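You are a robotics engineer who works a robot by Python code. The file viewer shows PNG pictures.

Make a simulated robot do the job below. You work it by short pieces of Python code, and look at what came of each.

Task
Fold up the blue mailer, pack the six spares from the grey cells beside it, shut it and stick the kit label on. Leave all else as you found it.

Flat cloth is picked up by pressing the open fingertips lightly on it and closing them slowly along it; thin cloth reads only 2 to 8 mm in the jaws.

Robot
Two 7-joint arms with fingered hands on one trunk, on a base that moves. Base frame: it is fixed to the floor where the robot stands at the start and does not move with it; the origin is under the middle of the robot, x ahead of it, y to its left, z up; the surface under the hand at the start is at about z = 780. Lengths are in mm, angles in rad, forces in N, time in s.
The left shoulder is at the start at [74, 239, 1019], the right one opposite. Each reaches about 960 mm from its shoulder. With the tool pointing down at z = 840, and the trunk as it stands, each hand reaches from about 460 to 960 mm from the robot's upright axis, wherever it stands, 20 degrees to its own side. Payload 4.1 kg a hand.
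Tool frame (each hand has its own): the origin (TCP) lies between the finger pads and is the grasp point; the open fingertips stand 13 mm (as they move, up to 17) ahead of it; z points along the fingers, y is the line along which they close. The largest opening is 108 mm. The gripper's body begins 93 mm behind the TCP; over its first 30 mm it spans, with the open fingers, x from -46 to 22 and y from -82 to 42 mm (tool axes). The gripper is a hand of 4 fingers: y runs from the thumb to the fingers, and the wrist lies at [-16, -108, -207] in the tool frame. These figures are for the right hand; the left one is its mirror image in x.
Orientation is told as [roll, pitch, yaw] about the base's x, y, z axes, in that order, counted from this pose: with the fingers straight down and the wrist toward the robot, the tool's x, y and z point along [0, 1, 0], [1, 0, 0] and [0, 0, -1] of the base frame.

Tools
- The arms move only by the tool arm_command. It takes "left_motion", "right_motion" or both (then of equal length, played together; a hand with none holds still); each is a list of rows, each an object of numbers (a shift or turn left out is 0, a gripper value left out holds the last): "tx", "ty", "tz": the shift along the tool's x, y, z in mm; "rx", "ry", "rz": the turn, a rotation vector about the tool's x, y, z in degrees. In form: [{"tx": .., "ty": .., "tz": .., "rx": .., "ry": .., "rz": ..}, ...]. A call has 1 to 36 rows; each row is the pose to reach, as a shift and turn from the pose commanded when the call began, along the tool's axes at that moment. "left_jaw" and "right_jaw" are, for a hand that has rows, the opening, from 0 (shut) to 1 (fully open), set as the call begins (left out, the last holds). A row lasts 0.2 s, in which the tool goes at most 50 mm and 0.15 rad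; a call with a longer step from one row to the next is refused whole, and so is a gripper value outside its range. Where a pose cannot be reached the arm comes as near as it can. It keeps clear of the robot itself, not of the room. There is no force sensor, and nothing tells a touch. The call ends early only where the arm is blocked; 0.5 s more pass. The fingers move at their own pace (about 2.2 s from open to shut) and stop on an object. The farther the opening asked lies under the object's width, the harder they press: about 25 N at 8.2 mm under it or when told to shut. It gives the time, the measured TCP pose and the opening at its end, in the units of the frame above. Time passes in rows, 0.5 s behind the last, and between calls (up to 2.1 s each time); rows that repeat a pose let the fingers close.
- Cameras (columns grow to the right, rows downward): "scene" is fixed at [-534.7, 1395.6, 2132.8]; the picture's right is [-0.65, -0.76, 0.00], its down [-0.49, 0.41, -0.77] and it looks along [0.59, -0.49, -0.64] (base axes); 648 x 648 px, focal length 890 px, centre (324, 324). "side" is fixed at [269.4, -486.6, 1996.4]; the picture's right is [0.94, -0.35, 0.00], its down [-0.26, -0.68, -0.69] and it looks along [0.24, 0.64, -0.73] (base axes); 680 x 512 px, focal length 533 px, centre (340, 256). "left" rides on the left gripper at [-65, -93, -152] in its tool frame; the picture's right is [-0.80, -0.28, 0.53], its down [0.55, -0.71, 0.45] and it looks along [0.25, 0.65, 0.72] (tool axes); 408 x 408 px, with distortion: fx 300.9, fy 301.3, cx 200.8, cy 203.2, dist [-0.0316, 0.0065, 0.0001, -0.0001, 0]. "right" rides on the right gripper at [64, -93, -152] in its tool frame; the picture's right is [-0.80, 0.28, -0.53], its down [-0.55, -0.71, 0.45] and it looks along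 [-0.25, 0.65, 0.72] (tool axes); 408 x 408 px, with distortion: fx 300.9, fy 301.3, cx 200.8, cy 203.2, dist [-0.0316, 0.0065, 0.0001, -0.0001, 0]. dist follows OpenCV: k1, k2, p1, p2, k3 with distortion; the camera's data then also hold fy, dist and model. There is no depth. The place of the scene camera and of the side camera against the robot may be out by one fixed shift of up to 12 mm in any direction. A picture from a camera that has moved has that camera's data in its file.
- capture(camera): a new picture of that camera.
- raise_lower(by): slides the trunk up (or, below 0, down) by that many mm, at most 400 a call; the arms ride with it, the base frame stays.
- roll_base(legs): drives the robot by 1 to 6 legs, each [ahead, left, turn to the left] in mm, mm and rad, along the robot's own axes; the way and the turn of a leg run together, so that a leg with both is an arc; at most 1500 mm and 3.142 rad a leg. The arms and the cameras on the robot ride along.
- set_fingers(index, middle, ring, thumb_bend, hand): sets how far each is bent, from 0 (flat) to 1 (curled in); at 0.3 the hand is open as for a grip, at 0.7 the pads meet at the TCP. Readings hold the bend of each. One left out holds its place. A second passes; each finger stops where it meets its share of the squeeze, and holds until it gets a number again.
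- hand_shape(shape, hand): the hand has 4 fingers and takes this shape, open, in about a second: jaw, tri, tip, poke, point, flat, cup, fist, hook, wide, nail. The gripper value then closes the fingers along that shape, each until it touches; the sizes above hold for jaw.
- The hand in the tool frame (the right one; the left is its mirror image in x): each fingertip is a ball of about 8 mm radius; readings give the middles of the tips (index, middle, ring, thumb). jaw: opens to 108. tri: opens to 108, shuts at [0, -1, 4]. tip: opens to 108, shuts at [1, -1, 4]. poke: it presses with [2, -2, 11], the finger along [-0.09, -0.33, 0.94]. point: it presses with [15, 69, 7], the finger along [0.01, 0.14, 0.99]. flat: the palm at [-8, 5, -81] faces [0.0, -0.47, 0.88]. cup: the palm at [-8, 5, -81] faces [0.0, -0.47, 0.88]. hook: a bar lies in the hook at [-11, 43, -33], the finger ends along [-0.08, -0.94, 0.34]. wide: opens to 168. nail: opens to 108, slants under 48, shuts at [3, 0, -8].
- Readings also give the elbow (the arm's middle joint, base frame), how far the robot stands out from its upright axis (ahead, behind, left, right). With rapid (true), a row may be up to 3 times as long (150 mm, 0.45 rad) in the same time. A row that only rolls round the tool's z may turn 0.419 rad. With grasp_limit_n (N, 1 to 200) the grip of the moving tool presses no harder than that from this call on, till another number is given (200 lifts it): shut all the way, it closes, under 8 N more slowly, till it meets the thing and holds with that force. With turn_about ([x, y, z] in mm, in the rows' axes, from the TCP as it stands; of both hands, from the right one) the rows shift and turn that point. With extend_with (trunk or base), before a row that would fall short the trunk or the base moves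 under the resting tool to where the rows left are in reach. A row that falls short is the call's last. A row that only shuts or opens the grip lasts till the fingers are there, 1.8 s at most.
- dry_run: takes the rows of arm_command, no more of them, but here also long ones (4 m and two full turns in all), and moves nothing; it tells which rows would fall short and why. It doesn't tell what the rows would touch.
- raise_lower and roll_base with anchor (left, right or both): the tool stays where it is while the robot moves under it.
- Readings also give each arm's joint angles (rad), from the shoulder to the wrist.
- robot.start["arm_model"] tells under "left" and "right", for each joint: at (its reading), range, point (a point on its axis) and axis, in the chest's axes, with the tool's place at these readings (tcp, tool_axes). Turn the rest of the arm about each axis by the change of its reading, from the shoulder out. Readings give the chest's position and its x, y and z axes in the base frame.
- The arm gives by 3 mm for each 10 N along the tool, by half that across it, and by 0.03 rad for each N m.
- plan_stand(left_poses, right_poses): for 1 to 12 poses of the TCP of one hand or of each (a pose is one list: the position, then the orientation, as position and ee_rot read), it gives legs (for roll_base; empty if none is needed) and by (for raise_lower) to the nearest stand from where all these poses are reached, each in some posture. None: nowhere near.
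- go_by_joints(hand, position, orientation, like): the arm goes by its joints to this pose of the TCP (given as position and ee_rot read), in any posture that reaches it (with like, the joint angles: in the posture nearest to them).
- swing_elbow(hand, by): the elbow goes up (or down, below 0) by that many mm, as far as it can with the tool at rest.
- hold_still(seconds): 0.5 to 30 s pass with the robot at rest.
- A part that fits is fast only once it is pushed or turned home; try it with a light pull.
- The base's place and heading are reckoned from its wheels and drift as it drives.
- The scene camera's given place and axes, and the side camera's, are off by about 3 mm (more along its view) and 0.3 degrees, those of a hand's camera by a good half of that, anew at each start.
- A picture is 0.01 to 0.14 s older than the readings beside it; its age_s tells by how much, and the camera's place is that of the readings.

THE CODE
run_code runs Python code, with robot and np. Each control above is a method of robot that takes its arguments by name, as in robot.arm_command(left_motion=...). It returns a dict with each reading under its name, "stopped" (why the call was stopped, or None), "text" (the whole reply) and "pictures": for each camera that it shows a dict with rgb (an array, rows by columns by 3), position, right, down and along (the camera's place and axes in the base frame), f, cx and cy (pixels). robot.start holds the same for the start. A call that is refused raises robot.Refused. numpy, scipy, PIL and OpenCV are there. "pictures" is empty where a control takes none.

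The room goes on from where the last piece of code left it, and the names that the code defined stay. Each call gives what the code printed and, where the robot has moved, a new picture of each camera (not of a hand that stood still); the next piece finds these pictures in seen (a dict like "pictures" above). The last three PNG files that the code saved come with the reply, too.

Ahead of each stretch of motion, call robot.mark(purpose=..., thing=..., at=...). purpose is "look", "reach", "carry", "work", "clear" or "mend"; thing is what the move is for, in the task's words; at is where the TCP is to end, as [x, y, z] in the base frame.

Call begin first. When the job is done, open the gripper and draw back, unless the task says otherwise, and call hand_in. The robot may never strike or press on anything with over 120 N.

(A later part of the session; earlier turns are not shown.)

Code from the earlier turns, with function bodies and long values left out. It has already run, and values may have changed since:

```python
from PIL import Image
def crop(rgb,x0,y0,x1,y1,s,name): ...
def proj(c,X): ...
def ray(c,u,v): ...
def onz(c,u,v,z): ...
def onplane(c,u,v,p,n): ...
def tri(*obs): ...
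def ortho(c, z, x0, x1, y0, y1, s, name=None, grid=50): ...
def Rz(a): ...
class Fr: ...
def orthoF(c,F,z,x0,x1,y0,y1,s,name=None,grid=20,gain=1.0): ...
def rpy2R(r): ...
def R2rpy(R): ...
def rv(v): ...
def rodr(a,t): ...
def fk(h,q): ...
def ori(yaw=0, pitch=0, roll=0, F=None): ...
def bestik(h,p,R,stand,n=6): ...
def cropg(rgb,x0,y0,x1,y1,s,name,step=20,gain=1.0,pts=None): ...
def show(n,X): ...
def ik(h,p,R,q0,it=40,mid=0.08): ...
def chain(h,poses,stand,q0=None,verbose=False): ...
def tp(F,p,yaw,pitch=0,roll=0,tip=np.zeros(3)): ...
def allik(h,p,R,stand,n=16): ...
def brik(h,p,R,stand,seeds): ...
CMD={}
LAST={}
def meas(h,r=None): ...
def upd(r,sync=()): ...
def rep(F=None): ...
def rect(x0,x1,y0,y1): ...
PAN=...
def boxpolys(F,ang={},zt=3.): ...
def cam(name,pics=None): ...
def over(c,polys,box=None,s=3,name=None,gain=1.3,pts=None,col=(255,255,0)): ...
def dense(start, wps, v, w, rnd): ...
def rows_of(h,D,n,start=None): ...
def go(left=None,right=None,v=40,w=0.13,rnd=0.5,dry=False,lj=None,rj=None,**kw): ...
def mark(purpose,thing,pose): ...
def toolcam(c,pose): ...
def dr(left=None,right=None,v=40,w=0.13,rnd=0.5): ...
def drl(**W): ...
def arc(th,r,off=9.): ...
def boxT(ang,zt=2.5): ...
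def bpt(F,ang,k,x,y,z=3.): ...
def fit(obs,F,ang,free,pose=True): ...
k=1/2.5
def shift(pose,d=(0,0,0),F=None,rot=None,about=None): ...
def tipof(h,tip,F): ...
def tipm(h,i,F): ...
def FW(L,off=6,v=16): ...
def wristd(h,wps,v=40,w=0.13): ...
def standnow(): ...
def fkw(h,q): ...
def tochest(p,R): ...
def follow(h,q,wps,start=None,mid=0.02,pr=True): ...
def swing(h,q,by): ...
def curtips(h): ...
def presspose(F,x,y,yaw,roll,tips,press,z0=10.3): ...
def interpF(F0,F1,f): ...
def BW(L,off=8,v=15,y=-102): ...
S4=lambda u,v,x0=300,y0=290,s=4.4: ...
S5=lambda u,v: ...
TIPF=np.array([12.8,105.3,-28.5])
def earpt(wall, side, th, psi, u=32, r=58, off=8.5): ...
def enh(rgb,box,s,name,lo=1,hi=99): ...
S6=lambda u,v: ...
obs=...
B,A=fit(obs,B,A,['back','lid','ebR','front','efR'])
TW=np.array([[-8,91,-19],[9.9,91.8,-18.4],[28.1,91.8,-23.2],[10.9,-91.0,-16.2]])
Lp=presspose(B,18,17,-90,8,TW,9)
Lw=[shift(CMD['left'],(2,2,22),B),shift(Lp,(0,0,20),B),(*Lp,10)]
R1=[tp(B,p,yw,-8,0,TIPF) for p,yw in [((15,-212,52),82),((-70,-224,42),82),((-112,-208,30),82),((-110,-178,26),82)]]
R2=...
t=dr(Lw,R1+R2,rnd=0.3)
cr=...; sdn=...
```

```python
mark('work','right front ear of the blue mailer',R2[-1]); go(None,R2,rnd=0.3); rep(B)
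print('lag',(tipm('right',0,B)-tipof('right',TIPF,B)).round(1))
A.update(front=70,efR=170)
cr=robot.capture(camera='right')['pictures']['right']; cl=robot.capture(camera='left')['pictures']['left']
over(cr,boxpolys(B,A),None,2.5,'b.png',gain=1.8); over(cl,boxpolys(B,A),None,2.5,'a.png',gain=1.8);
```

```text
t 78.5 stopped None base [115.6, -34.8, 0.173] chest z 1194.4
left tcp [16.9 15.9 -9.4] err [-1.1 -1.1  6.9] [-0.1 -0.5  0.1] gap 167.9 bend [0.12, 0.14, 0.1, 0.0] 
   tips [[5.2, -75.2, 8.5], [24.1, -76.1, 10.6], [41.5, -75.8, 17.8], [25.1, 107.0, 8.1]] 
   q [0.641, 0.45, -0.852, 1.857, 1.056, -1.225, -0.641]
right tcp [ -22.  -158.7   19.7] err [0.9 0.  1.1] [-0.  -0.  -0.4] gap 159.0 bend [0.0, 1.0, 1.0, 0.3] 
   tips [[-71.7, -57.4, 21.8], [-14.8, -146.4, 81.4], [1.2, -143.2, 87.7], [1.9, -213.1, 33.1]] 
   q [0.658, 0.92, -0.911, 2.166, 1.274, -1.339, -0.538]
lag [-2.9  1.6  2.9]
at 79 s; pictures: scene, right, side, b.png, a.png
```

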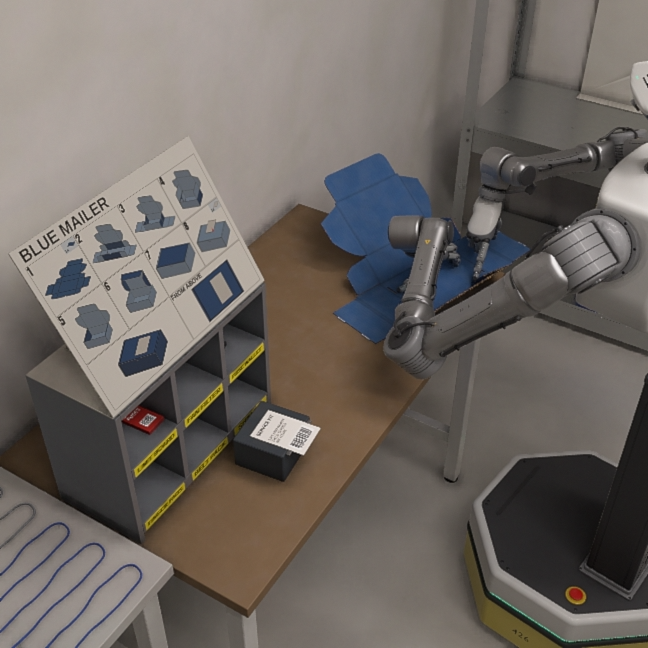

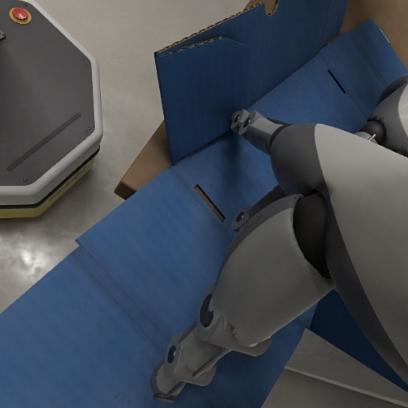

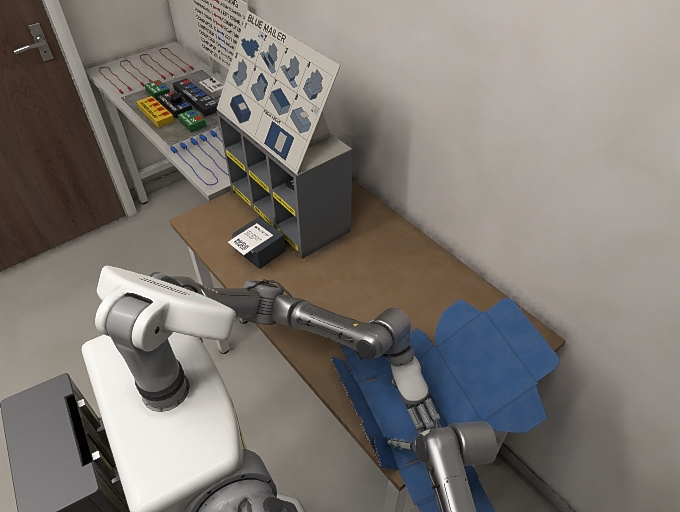

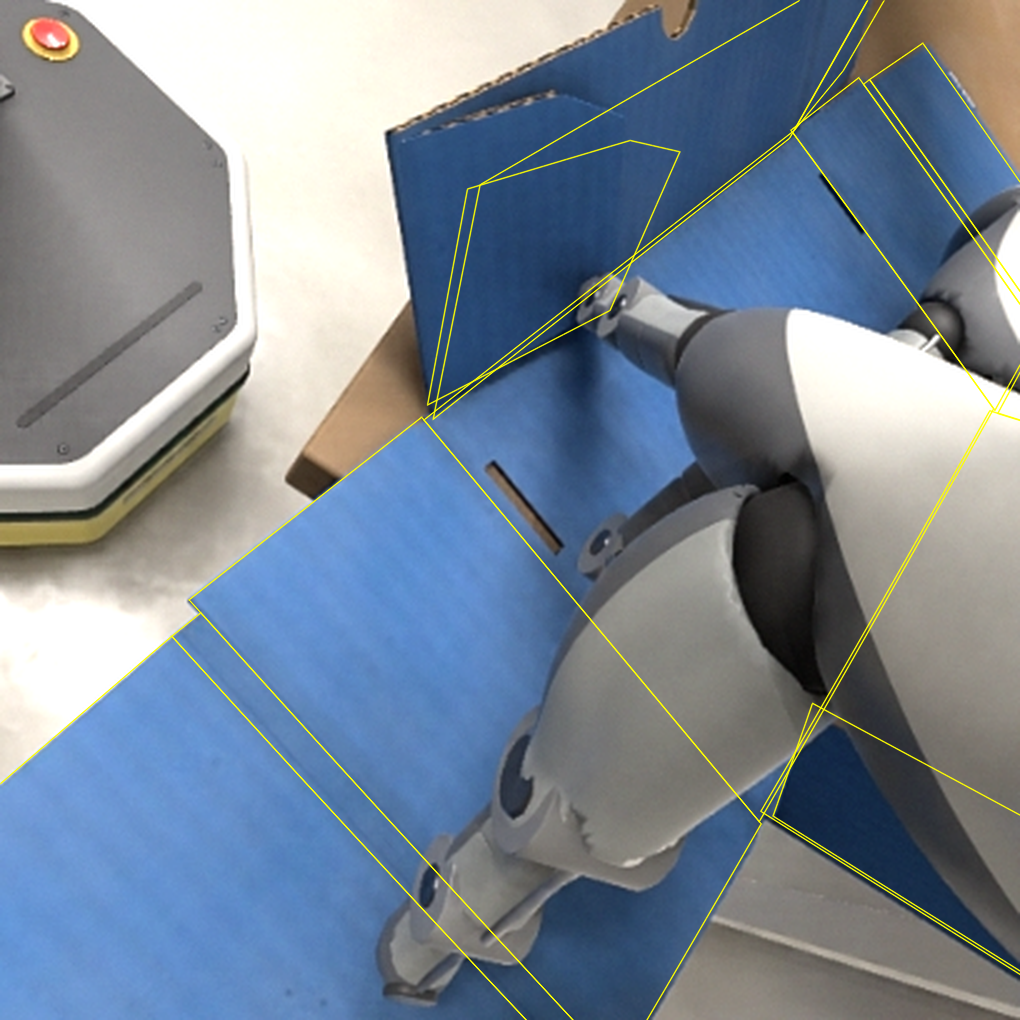

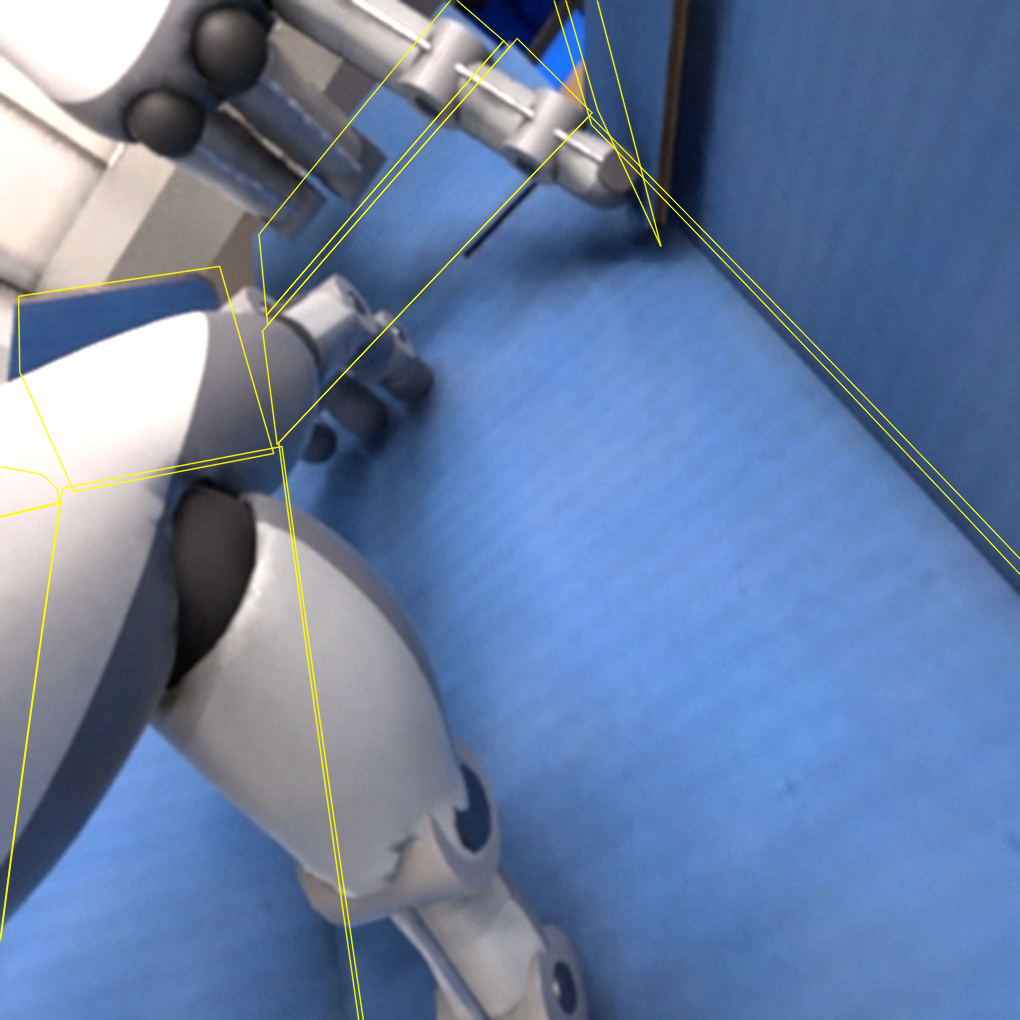

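```python
obs=[(cr,'front',(-157,-116.5,3),(392*k,135*k)),(cr,'front',(-157,-10,3),(660*k,10*k)),(cr,'efR',(-151,-167,0),(555*k,95*k)),(cr,'efR',(-141,-191.5,0),(622*k,113*k)),(cl,'efR',(-87,-191.5,0),(660*k,218*k))]
_,A=fit(obs,B,A,['front','efR'],pose=False)
Rp=tp(B,(-75,-58,11.5),108,-16,0,TIPF)
mark('work','right front ear of the blue mailer',Rp); go(None,[Rp],v=5,rnd=0); print(tipm('right',0,B).round(1))
cr=robot.capture(camera='right')['pictures']['right']; over(cr,boxpolys(B,A),(130,0,330,200),5,'c.png',gain=1.8)
R2=[(*tp(B,earpt(-1,-1,th,psi,u,r_,10),yw,pt,0,TIPF),22) for th,psi,u,r_,yw,pt in [(58,150,14,60,105,-15),(60,120,16,60,100,-14),(62,90,18,60,96,-13),(62,60,20,66,92,-12)]]
mark('clear','right front ear of the blue mailer',R2[-1]); go(None,R2,rnd=0.3); rep(B)
A.update(front=58,efR=85)
cr=robot.capture(camera='right')['pictures']['right']; cl=robot.capture(camera='left')['pictures']['left']
over(cr,boxpolys(B,A),None,2.5,'b.png',gain=1.8); over(cl,boxpolys(B,A),None,2.5,'a.png',gain=1.8);
```

```text
Fr(640.1,26.6,1.29,780.0) {'front': 52.0, 'efL': -7.0, 'efR': 171.7, 'back': 42.4, 'flR': -18.0, 'lid': -3.4, 'ebR': 86.0, 'flL': 0.0, 'ebL': 2.3, 'tuck': 0.0} res [-0.4, 0.2, -0.6, -1.3, 1.4, 0.7, 0.5, -0.7, 0.7, -1.5]
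[-69.3 -53.2  17.6]
t 81.6 stopped None base [115.6, -34.8, 0.173] chest z 1194.0
left tcp [16.8 15.7 -9.2] err [-1.2 -1.3  7.1] [-0.2 -0.6 -0. ] gap 167.9 bend [0.12, 0.14, 0.1, 0.0] 
   tips [[5.4, -75.0, 9.3], [23.5, -75.5, 11.8], [41.0, -76.0, 18.2], [25.2, 106.8, 8.2]] 
   q [0.641, 0.452, -0.852, 1.855, 1.058, -1.225, -0.644]
right tcp [ -24.8 -266.4   37.7] err [1.  0.2 0.2] [ 0.1 -0.1 -0.2] gap 153.6 bend [0.0, 1.0, 1.0, 0.3] 
   tips [[-40.3, -159.5, 43.1], [-14.5, -259.9, 99.9], [1.7, -261.5, 106.1], [-16.7, -325.8, 47.9]] 
   q [0.452, 1.206, -0.724, 2.239, 1.37, -1.164, -0.497]
at 82 s; pictures: scene, right, side, c.png, b.png, a.png
```

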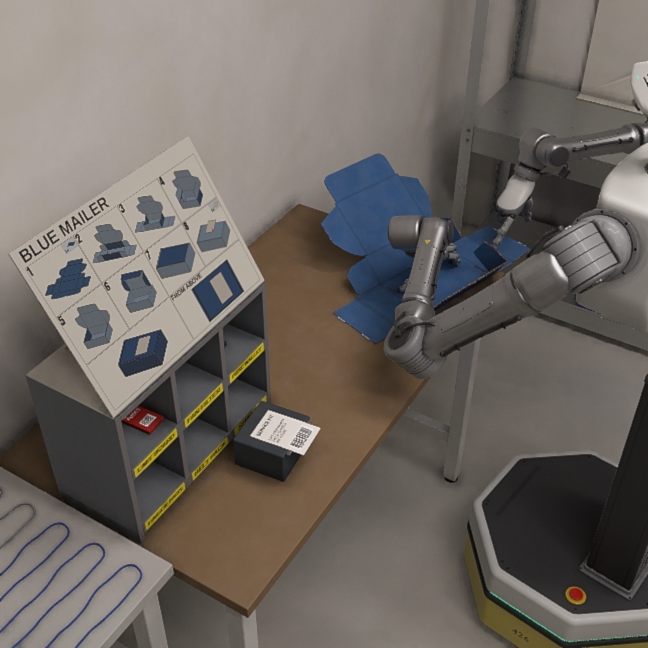

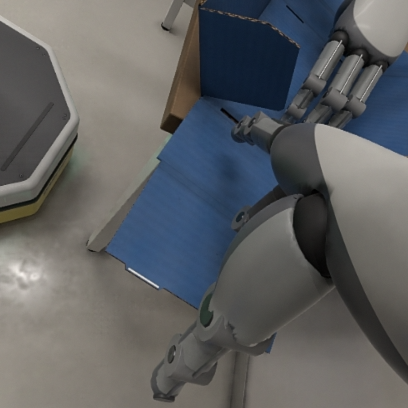

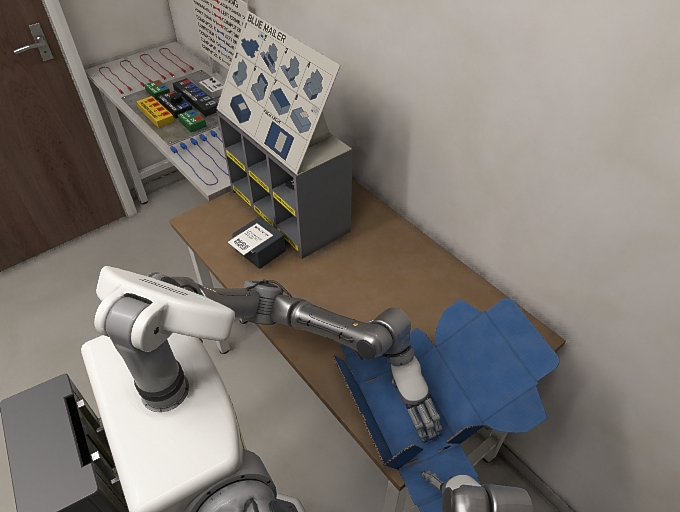

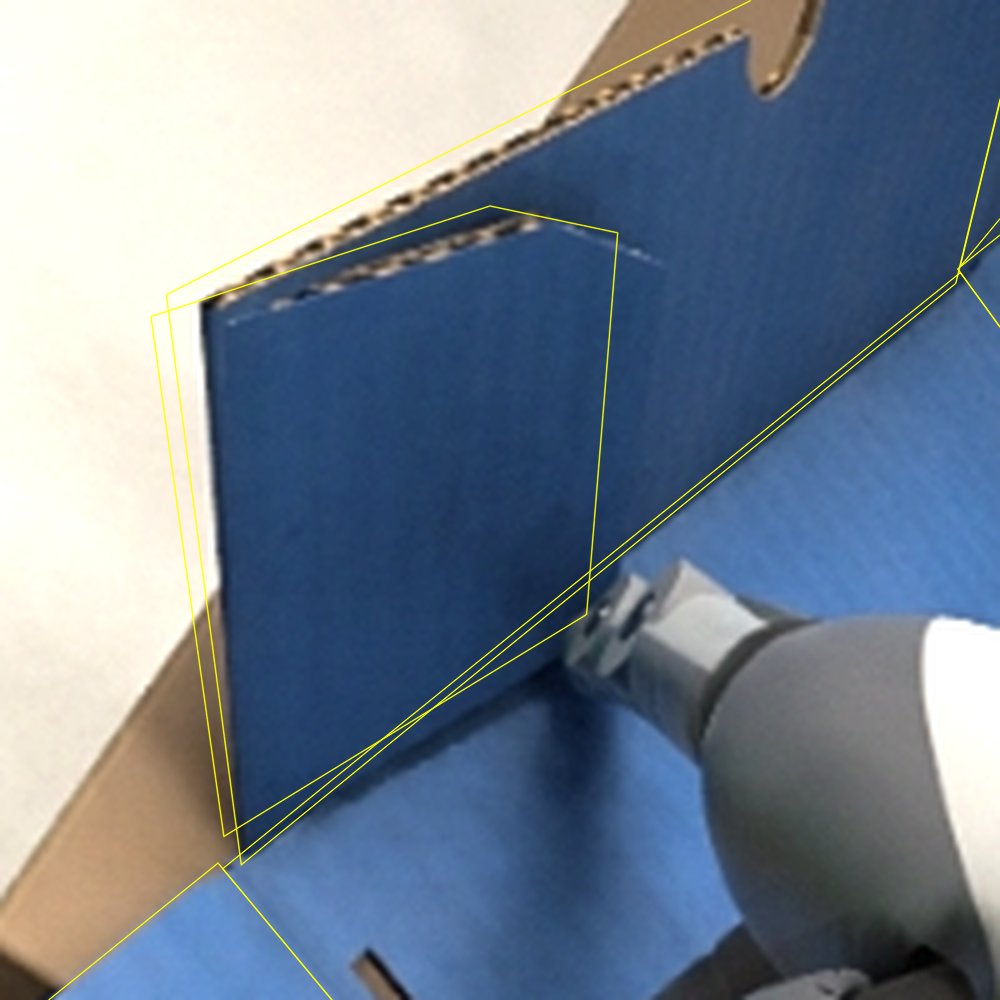

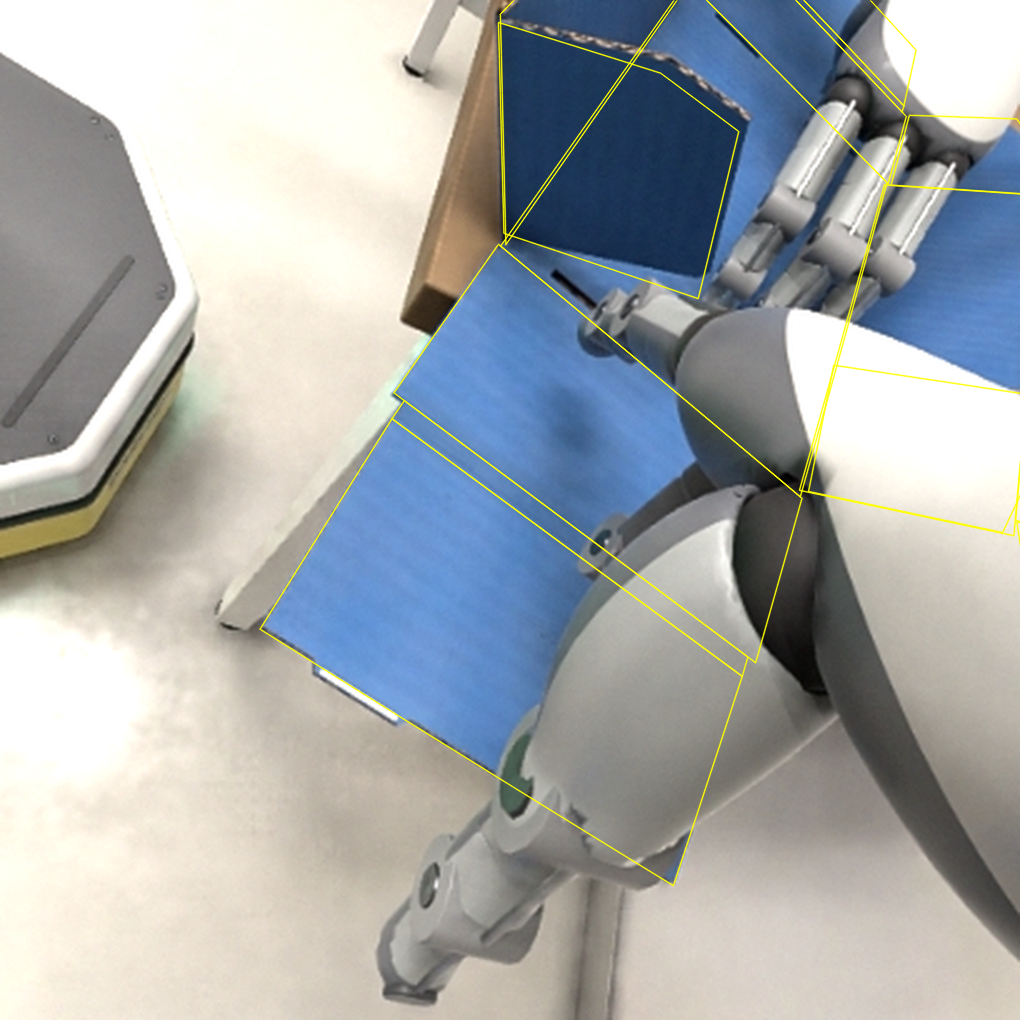

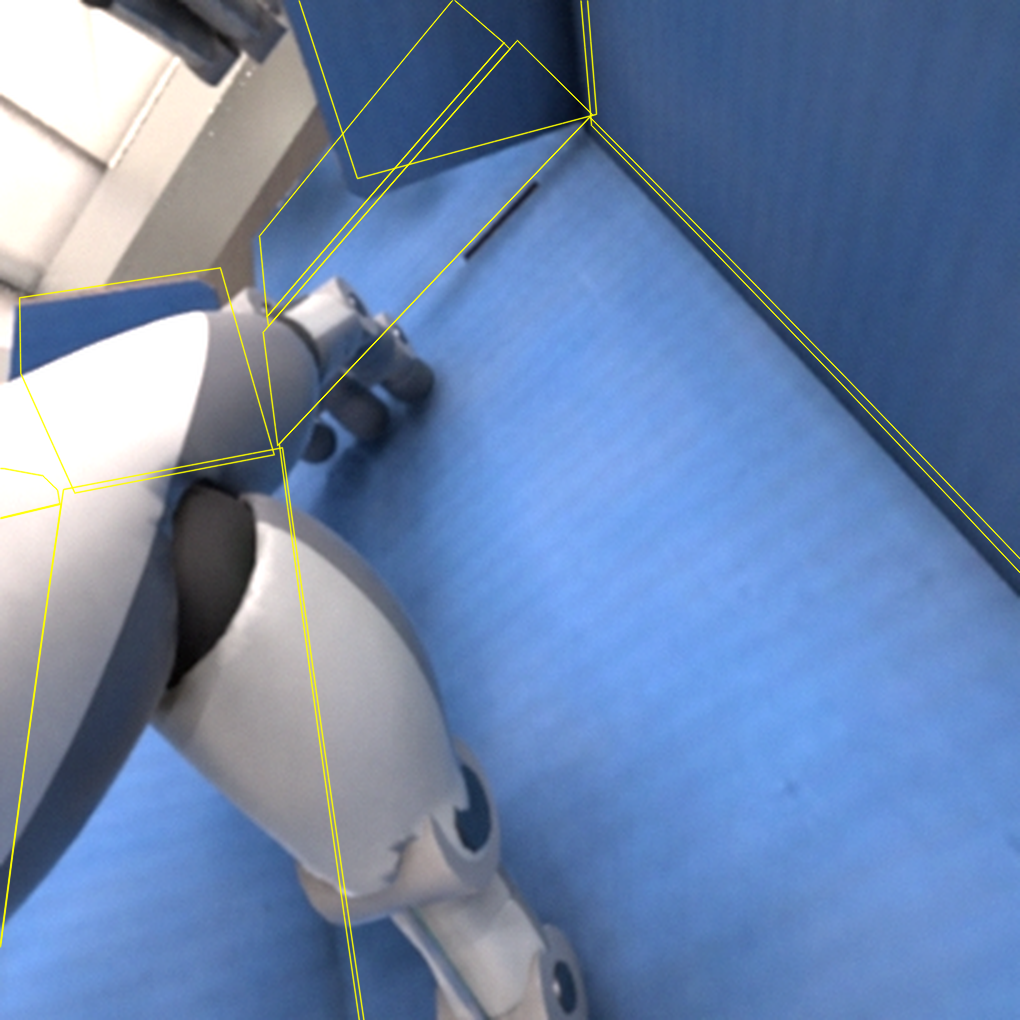

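```python
obs=[(cr,'front',(-157,-116.5,1.5),(502*k,19*k)),(cr,'efR',(-151,-167,1.5),(668*k,60*k)),(cr,'efR',(-141,-191.5,1.5),(747*k,117*k)),(cl,'efR',(-85,-190,3),(358*k,190*k))]
_,A=fit(obs,B,A,['front','efR'],pose=False)
TIPL=TIPF*[-1,1,1]
Rh=tp(B,(0,70,1.5),90,-12.6,0,TIPF)
print('thumb',B.l(Rh[0]+Rh[1]@[-6.3,-60.5,2.3]).round(1))
Rw=[tp(B,(-25,-160,128),90,-12,0,TIPF),tp(B,(0,-60,135),90,-12.6,0,TIPF),tp(B,(0,70,120),90,-12.6,0,TIPF),shift(Rh,(0,0,30),B),(*Rh,12)]
Lw=[shift(CMD['left'],(0,10,70),B),tp(B,(30,160,150),-88,-8,4,TIPL),tp(B,(90,235,115),-86,-14,0,TIPL),tp(B,(120,240,90),-86,-15,0,TIPL)]
# time the two: where is each hand at each row
Dl=dense(CMD['left'],Lw,45,0.13,0.4);Dr=dense(CMD['right'],Rw,40,0.13,0.4);print(Dl[2],Dr[2])
n=int(np.ceil(max(Dl[2],Dr[2])))
for a,b in zip(rows_of('left',Dl,n)[1],rows_of('right',Dr,n)[1]): print(B.l(a[0]+a[1]@TW[0]).round(),B.l(b[0]+b[1]@TIPF).round())
print(dr(Lw,Rw,rnd=0.4))
```

```text
Fr(640.1,26.6,1.29,780.0) {'front': 58.7, 'efL': -7.0, 'efR': 93.9, 'back': 42.4, 'flR': -18.0, 'lid': -3.4, 'ebR': 86.0, 'flL': 0.0, 'ebL': 2.3, 'tuck': 0.0} res [-1.3, -1.9, 0.5, 1.6, 0.7, -0.2, 2.9, -0.8]
thumb [ 19.1 -98.5   7.6]
12.274857336436419 14.710732869674304
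[  7. -73.   5.] [ -41. -158.   49.]
[  7. -70.  30.] [ -35. -159.   81.]
[  8. -61.  63.] [ -27. -157.  117.]
[ 11. -35.  80.] [ -17. -130.  130.]
[15. -0. 91.] [ -8. -92. 133.]
[ 19.  34. 101.] [ -1. -54. 134.]
[ 23.  68. 111.] [  0. -15. 130.]
[ 27. 103. 121.] [ -0.  24. 125.]
[ 31. 137. 132.] [ -0.  60. 118.]
[ 37. 171. 139.] [ 0. 70. 88.]
[ 55. 201. 132.] [ 0. 70. 49.]
[ 77. 230. 119.] [ 0. 70. 25.]
[102. 251. 102.] [ 0. 70. 13.]
[121. 256.  87.] [ 0. 70.  3.]
[124. 257.  85.] [ 0. 70.  1.]
n=15 every row is in reach
at 82 s; pictures: scene, side
```

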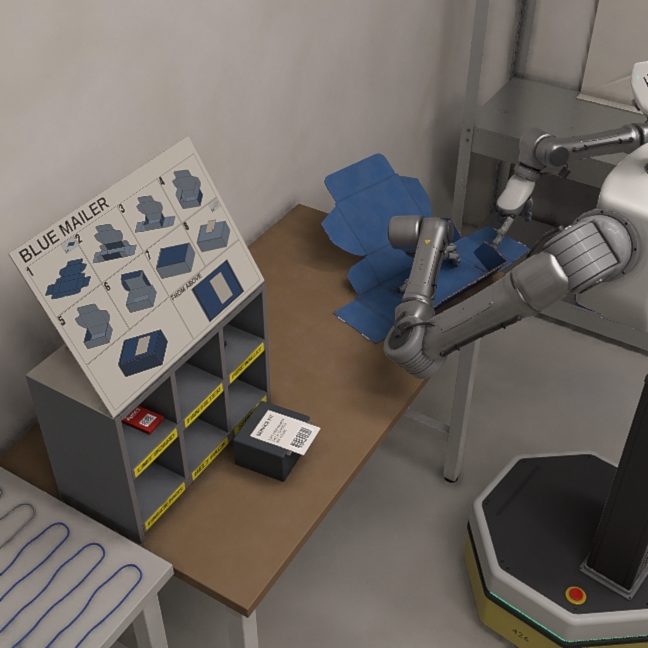

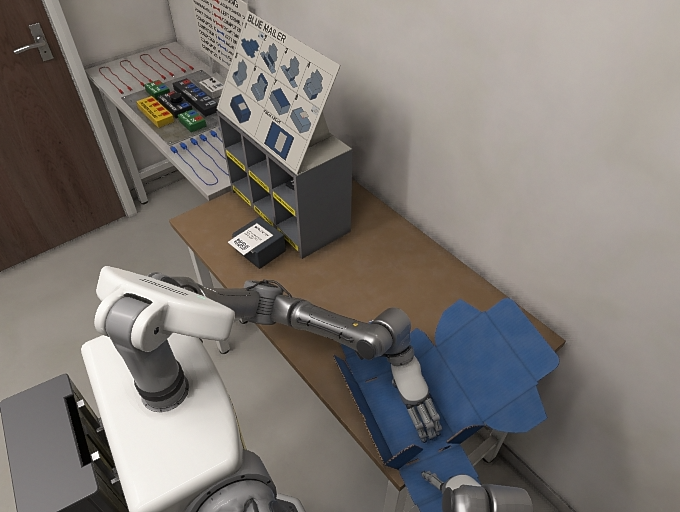

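```python
import inspect
rep(B)
print(PAN)
pics={n:robot.capture(camera=n)['pictures'][n] for n in ('scene','side','left','right')}
Image.fromarray(pics['scene']['rgb']).resize((1296,1296),Image.LANCZOS).save('a.png')
Image.fromarray(pics['side']['rgb']).resize((1360,1024),Image.LANCZOS).save('b.png')
Image.fromarray(np.hstack([pics['left']['rgb'],pics['right']['rgb']])).resize((1632,816),Image.LANCZOS).save('c.png')
```

```text
t 81.6 stopped None base [115.6, -34.8, 0.173] chest z 1194.0
left tcp [16.8 15.7 -9.2] err [-1.2 -1.3  7.1] [-0.2 -0.6 -0. ] gap 167.9 bend [0.12, 0.14, 0.1, 0.0] 
   tips [[5.4, -75.0, 9.3], [23.5, -75.5, 11.8], [41.0, -76.0, 18.2], [25.2, 106.8, 8.2]] 
   q [0.641, 0.452, -0.852, 1.855, 1.058, -1.225, -0.644]
right tcp [ -24.8 -266.4   37.7] err [1.  0.2 0.2] [ 0.1 -0.1 -0.2] gap 153.6 bend [0.0, 1.0, 1.0, 0.3] 
   tips [[-40.3, -159.5, 43.1], [-14.5, -259.9, 99.9], [1.7, -261.5, 106.1], [-16.7, -325.8, 47.9]] 
   q [0.452, 1.206, -0.724, 2.239, 1.37, -1.164, -0.497]
{'floor': (None, None, None, [(-79, -119.5), (79, -119.5), (79, 119.5), (-79, 119.5)]), 'front': ('floor', (-79, 0), (0, 1), [(-157, -116.5), (-79, -116.5), (-79, 116.5), (-157, 116.5)]), 'back': ('floor', (79, 0), (0, -1), [(79, -116.5), (157.5, -116.5), (157.5, 116.5), (79, 116.5)]), 'lid': ('back', (157.5, 0), (0, -1), [(157.5, -109), (312, -109), (312, 109), (157.5, 109)]), 'tuck': ('lid', (312, 0), (0, -1), [(312, -105), (368, -105), (380, -100), (385, -88), (385, 88), (380, 100), (368, 105), (312, 105)]), 'efL': ('front', (0, 116.5), (1, 0), [(-82.5, 116.5), (-82.5, 191.5), (-141, 191.5), (-151, 167), (-154, 116.5)]), 'ebL': ('back', (0, 116.5), (1, 0), [(82.5, 116.5), (82.5, 191.5), (141, 191.5), (151, 167), (154, 116.5)]), 'outL': ('floor', (0, 119.5), (1, 0), [(-80, 119.5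), (80, 119.5), (80, 198), (-80, 198)]), 'spL': ('outL', (0, 198), (1, 0), [(-76, 198), (76, 198), (76, 206), (-76, 206)]), 'inL': ('spL', (0, 206), (1, 0), [(-76, 206), (-73.5, 281), (73.5, 281), (76, 206)]), 'flL': ('lid', (0, 109), (1, 0), [(158, 109), (162, 122), (172, 140), (192, 158), (223, 178.5), (282, 178.5), (304, 109)]), 'efR': ('front', (0, -116.5), (-1, 0), [(-82.5, -116.5), (-82.5, -191.5), (-141, -191.5), (-151, -167), (-154, -116.5)]), 'ebR': ('back', (0, -116.5), (-1, 0), [(82.5, -116.5), (82.5, -191.5), (141, -191.5), (151, -167), (154, -116.5)]), 'outR': ('floor', (0, -119.5), (-1, 0), [(-80, -119.5), (80, -119.5), (80, -198), (-80, -198)]), 'spR': ('outR', (0, -198), (-1, 0), [(-76, -198), (76, -198), (76, -206), (-76, -206)]), 'inR': ('spR', (0, -206), (-1, 0), [(-76, -206), (-73.5, -281), (73.5, -281), (76, -206)]), 'flR': ('lid', (0, -109), (-1, 0), [(158, -109), (162, -122), (172, -140), (192, -158), (223, -178.5), (282, -178.5), (304, -109)])}
at 82 s; pictures: a.png, b.png, c.png
```

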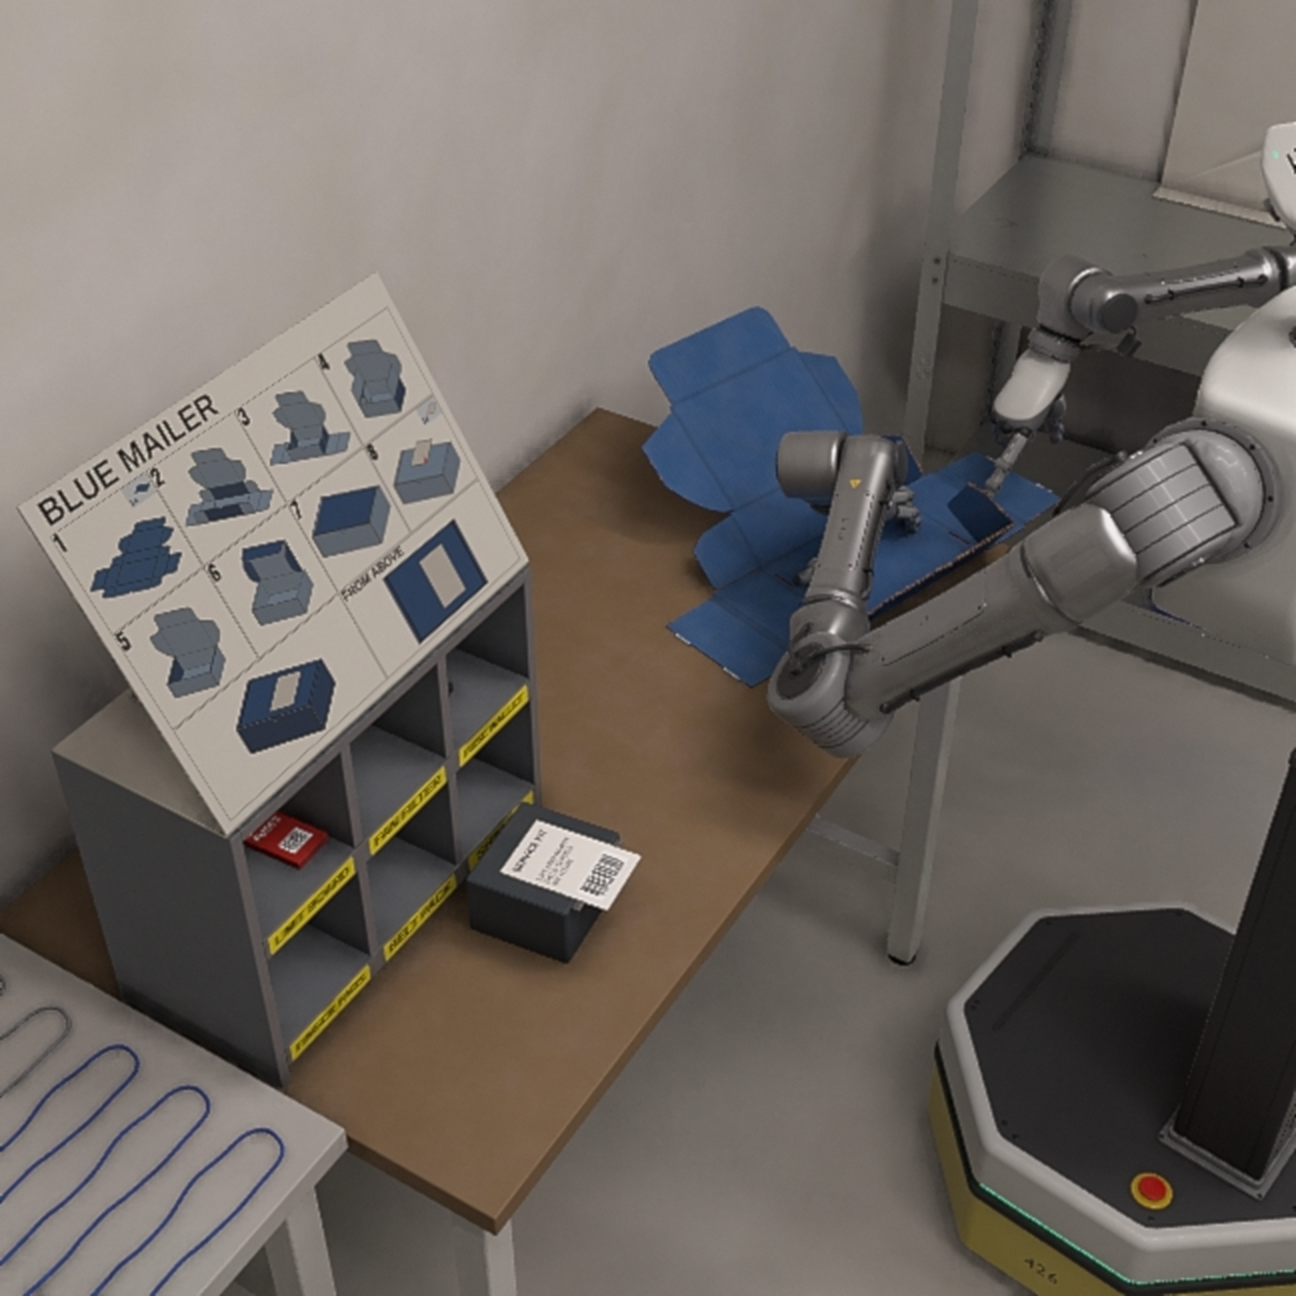

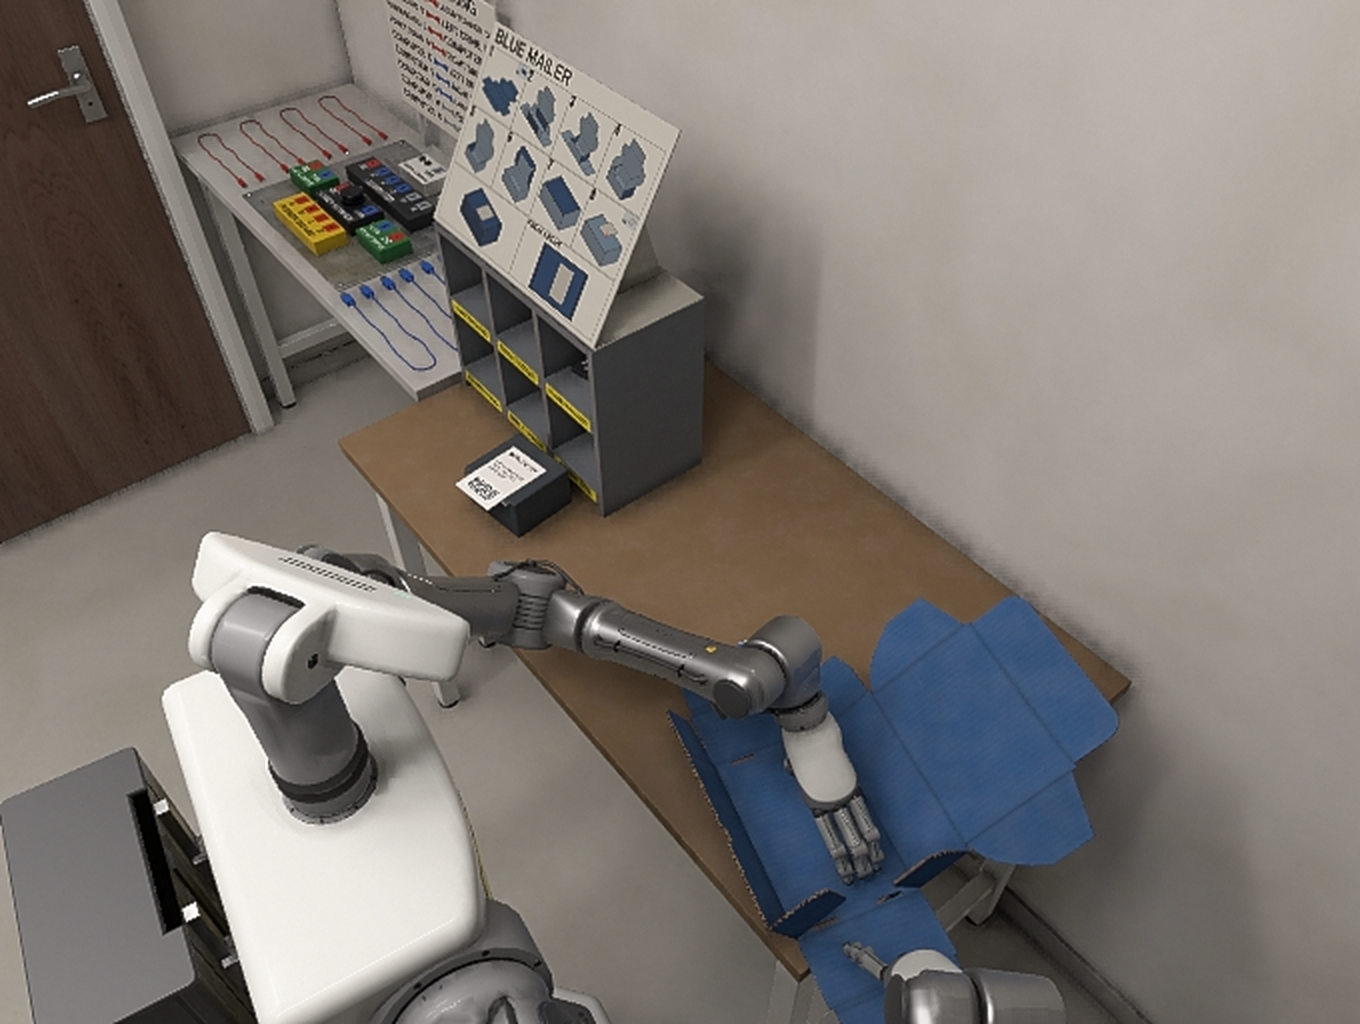

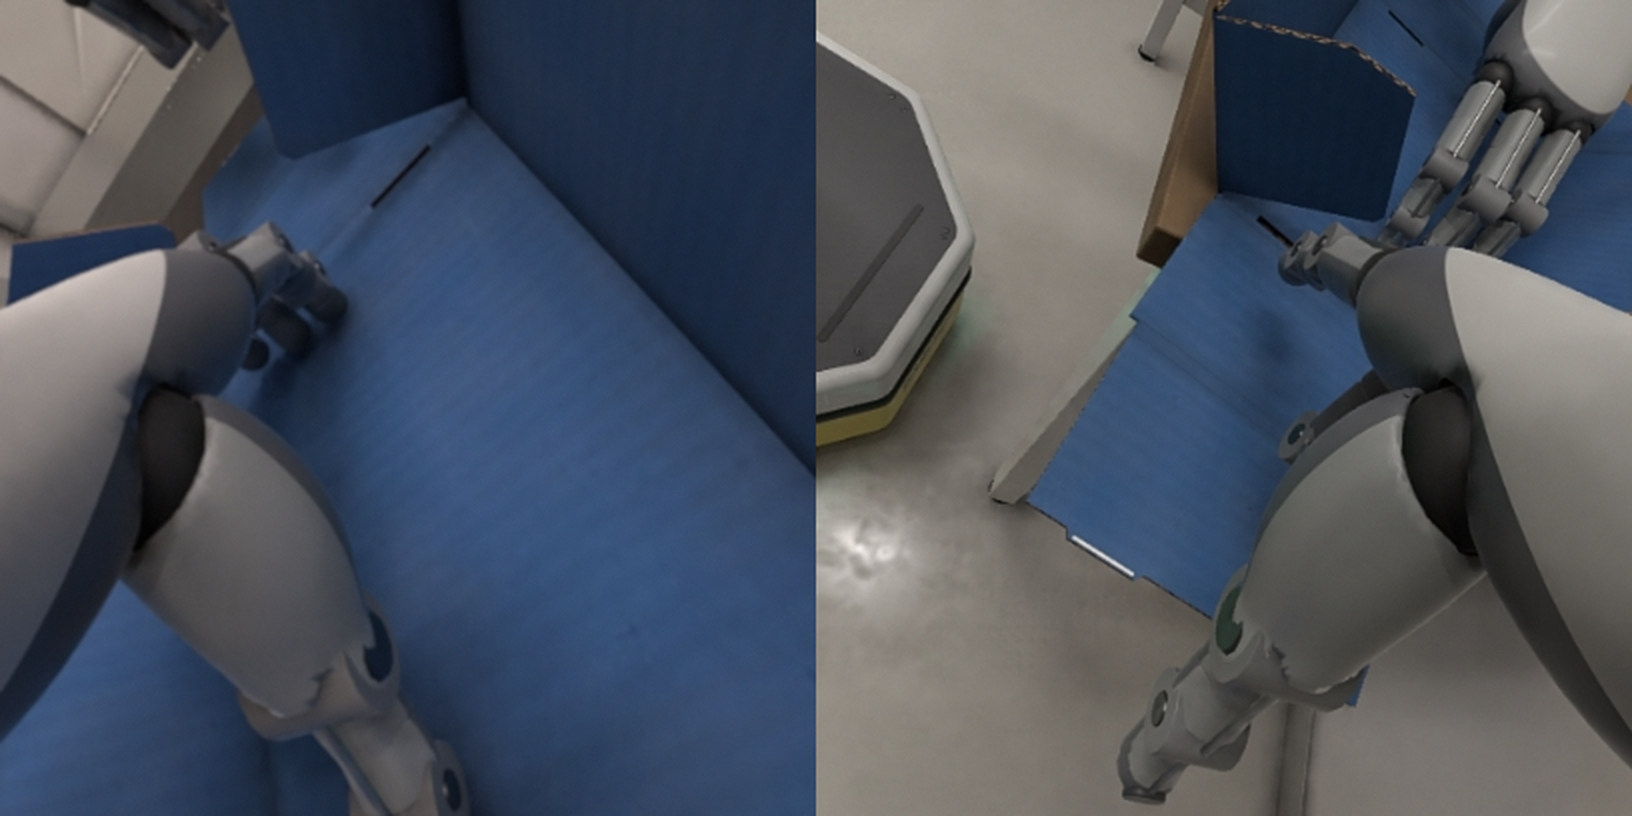

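```python
mark('reach','left ears of the blue mailer',Lw[-1])
r=go(Lw,Rw,rnd=0.4)
r=upd(robot.set_fingers(index=0,middle=1,ring=1,thumb_bend=0.3,hand='left'))
rep(B)
```

```text
t 87.1 stopped None base [115.6, -34.8, 0.173] chest z 1194.1
left tcp [122.2 349.6  90.9] err [-2.9 -0.2  1.2] [ 0.1 -0.2 -0. ] gap 153.5 bend [0.0, 0.35, 0.39, 0.21] 
   tips [[116.7, 241.1, 89.8], [138.3, 295.0, 78.9], [162.2, 300.9, 82.3], [125.7, 409.6, 105.2]] 
   q [0.935, 0.773, -0.653, 1.34, 1.456, -1.588, -1.072]
right tcp [ 13.3 -37.1  -1.1] err [0.5 1.9 2.2] [ 1. -0. -0.] gap 158.5 bend [0.0, 1.0, 1.0, 0.29] 
   tips [[0.7, 74.4, 7.9], [23.9, -31.2, 61.1], [40.1, -33.4, 67.2], [21.3, -98.4, 9.3]] 
   q [0.756, 0.665, -1.014, 1.969, 1.063, -1.251, -0.166]
at 87 s; pictures: scene, right, left, side
```

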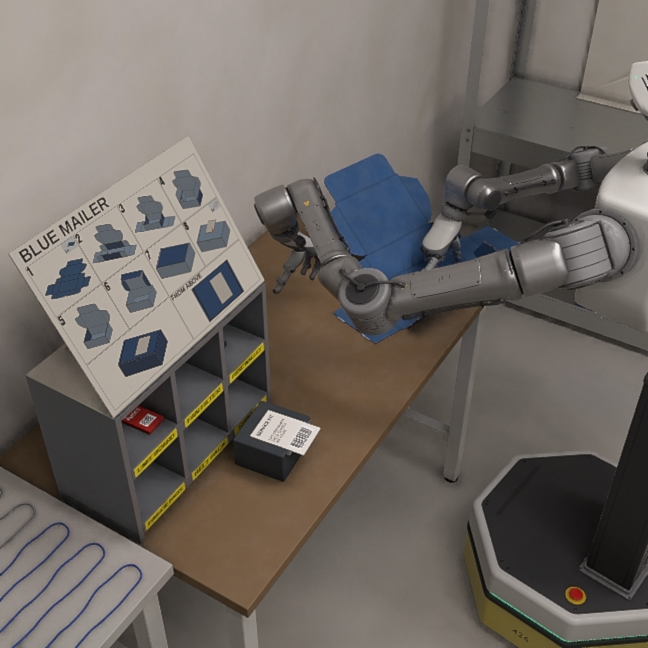

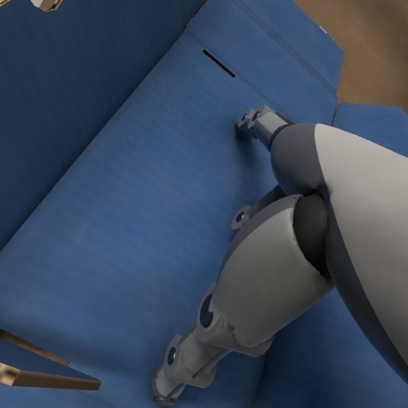

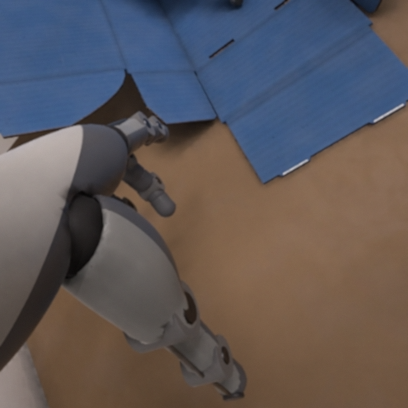

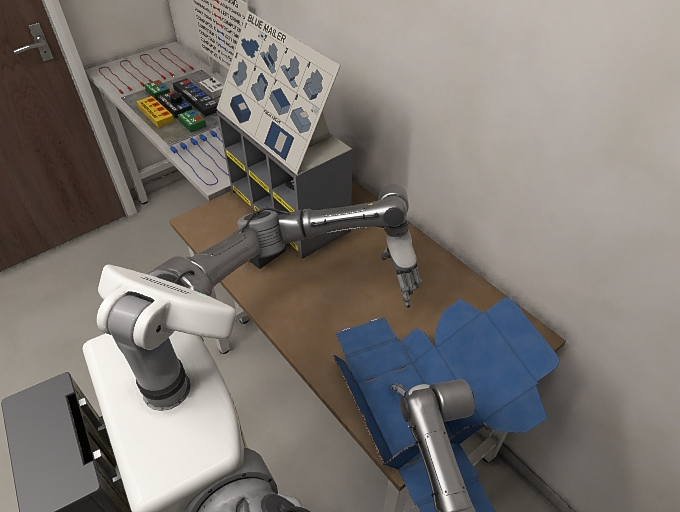

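```python
P=boxpolys(B,A)
pics={n:robot.capture(camera=n)['pictures'][n] for n in ('scene','side','left','right')}
over(cam('left',pics),P,None,3,'a.png'); over(cam('right',pics),P,None,3,'b.png'); over(cam('side',pics),P,(310,280,580,512),4,'c.png');
```

```text
at 87 s; pictures: a.png, b.png, c.png
```

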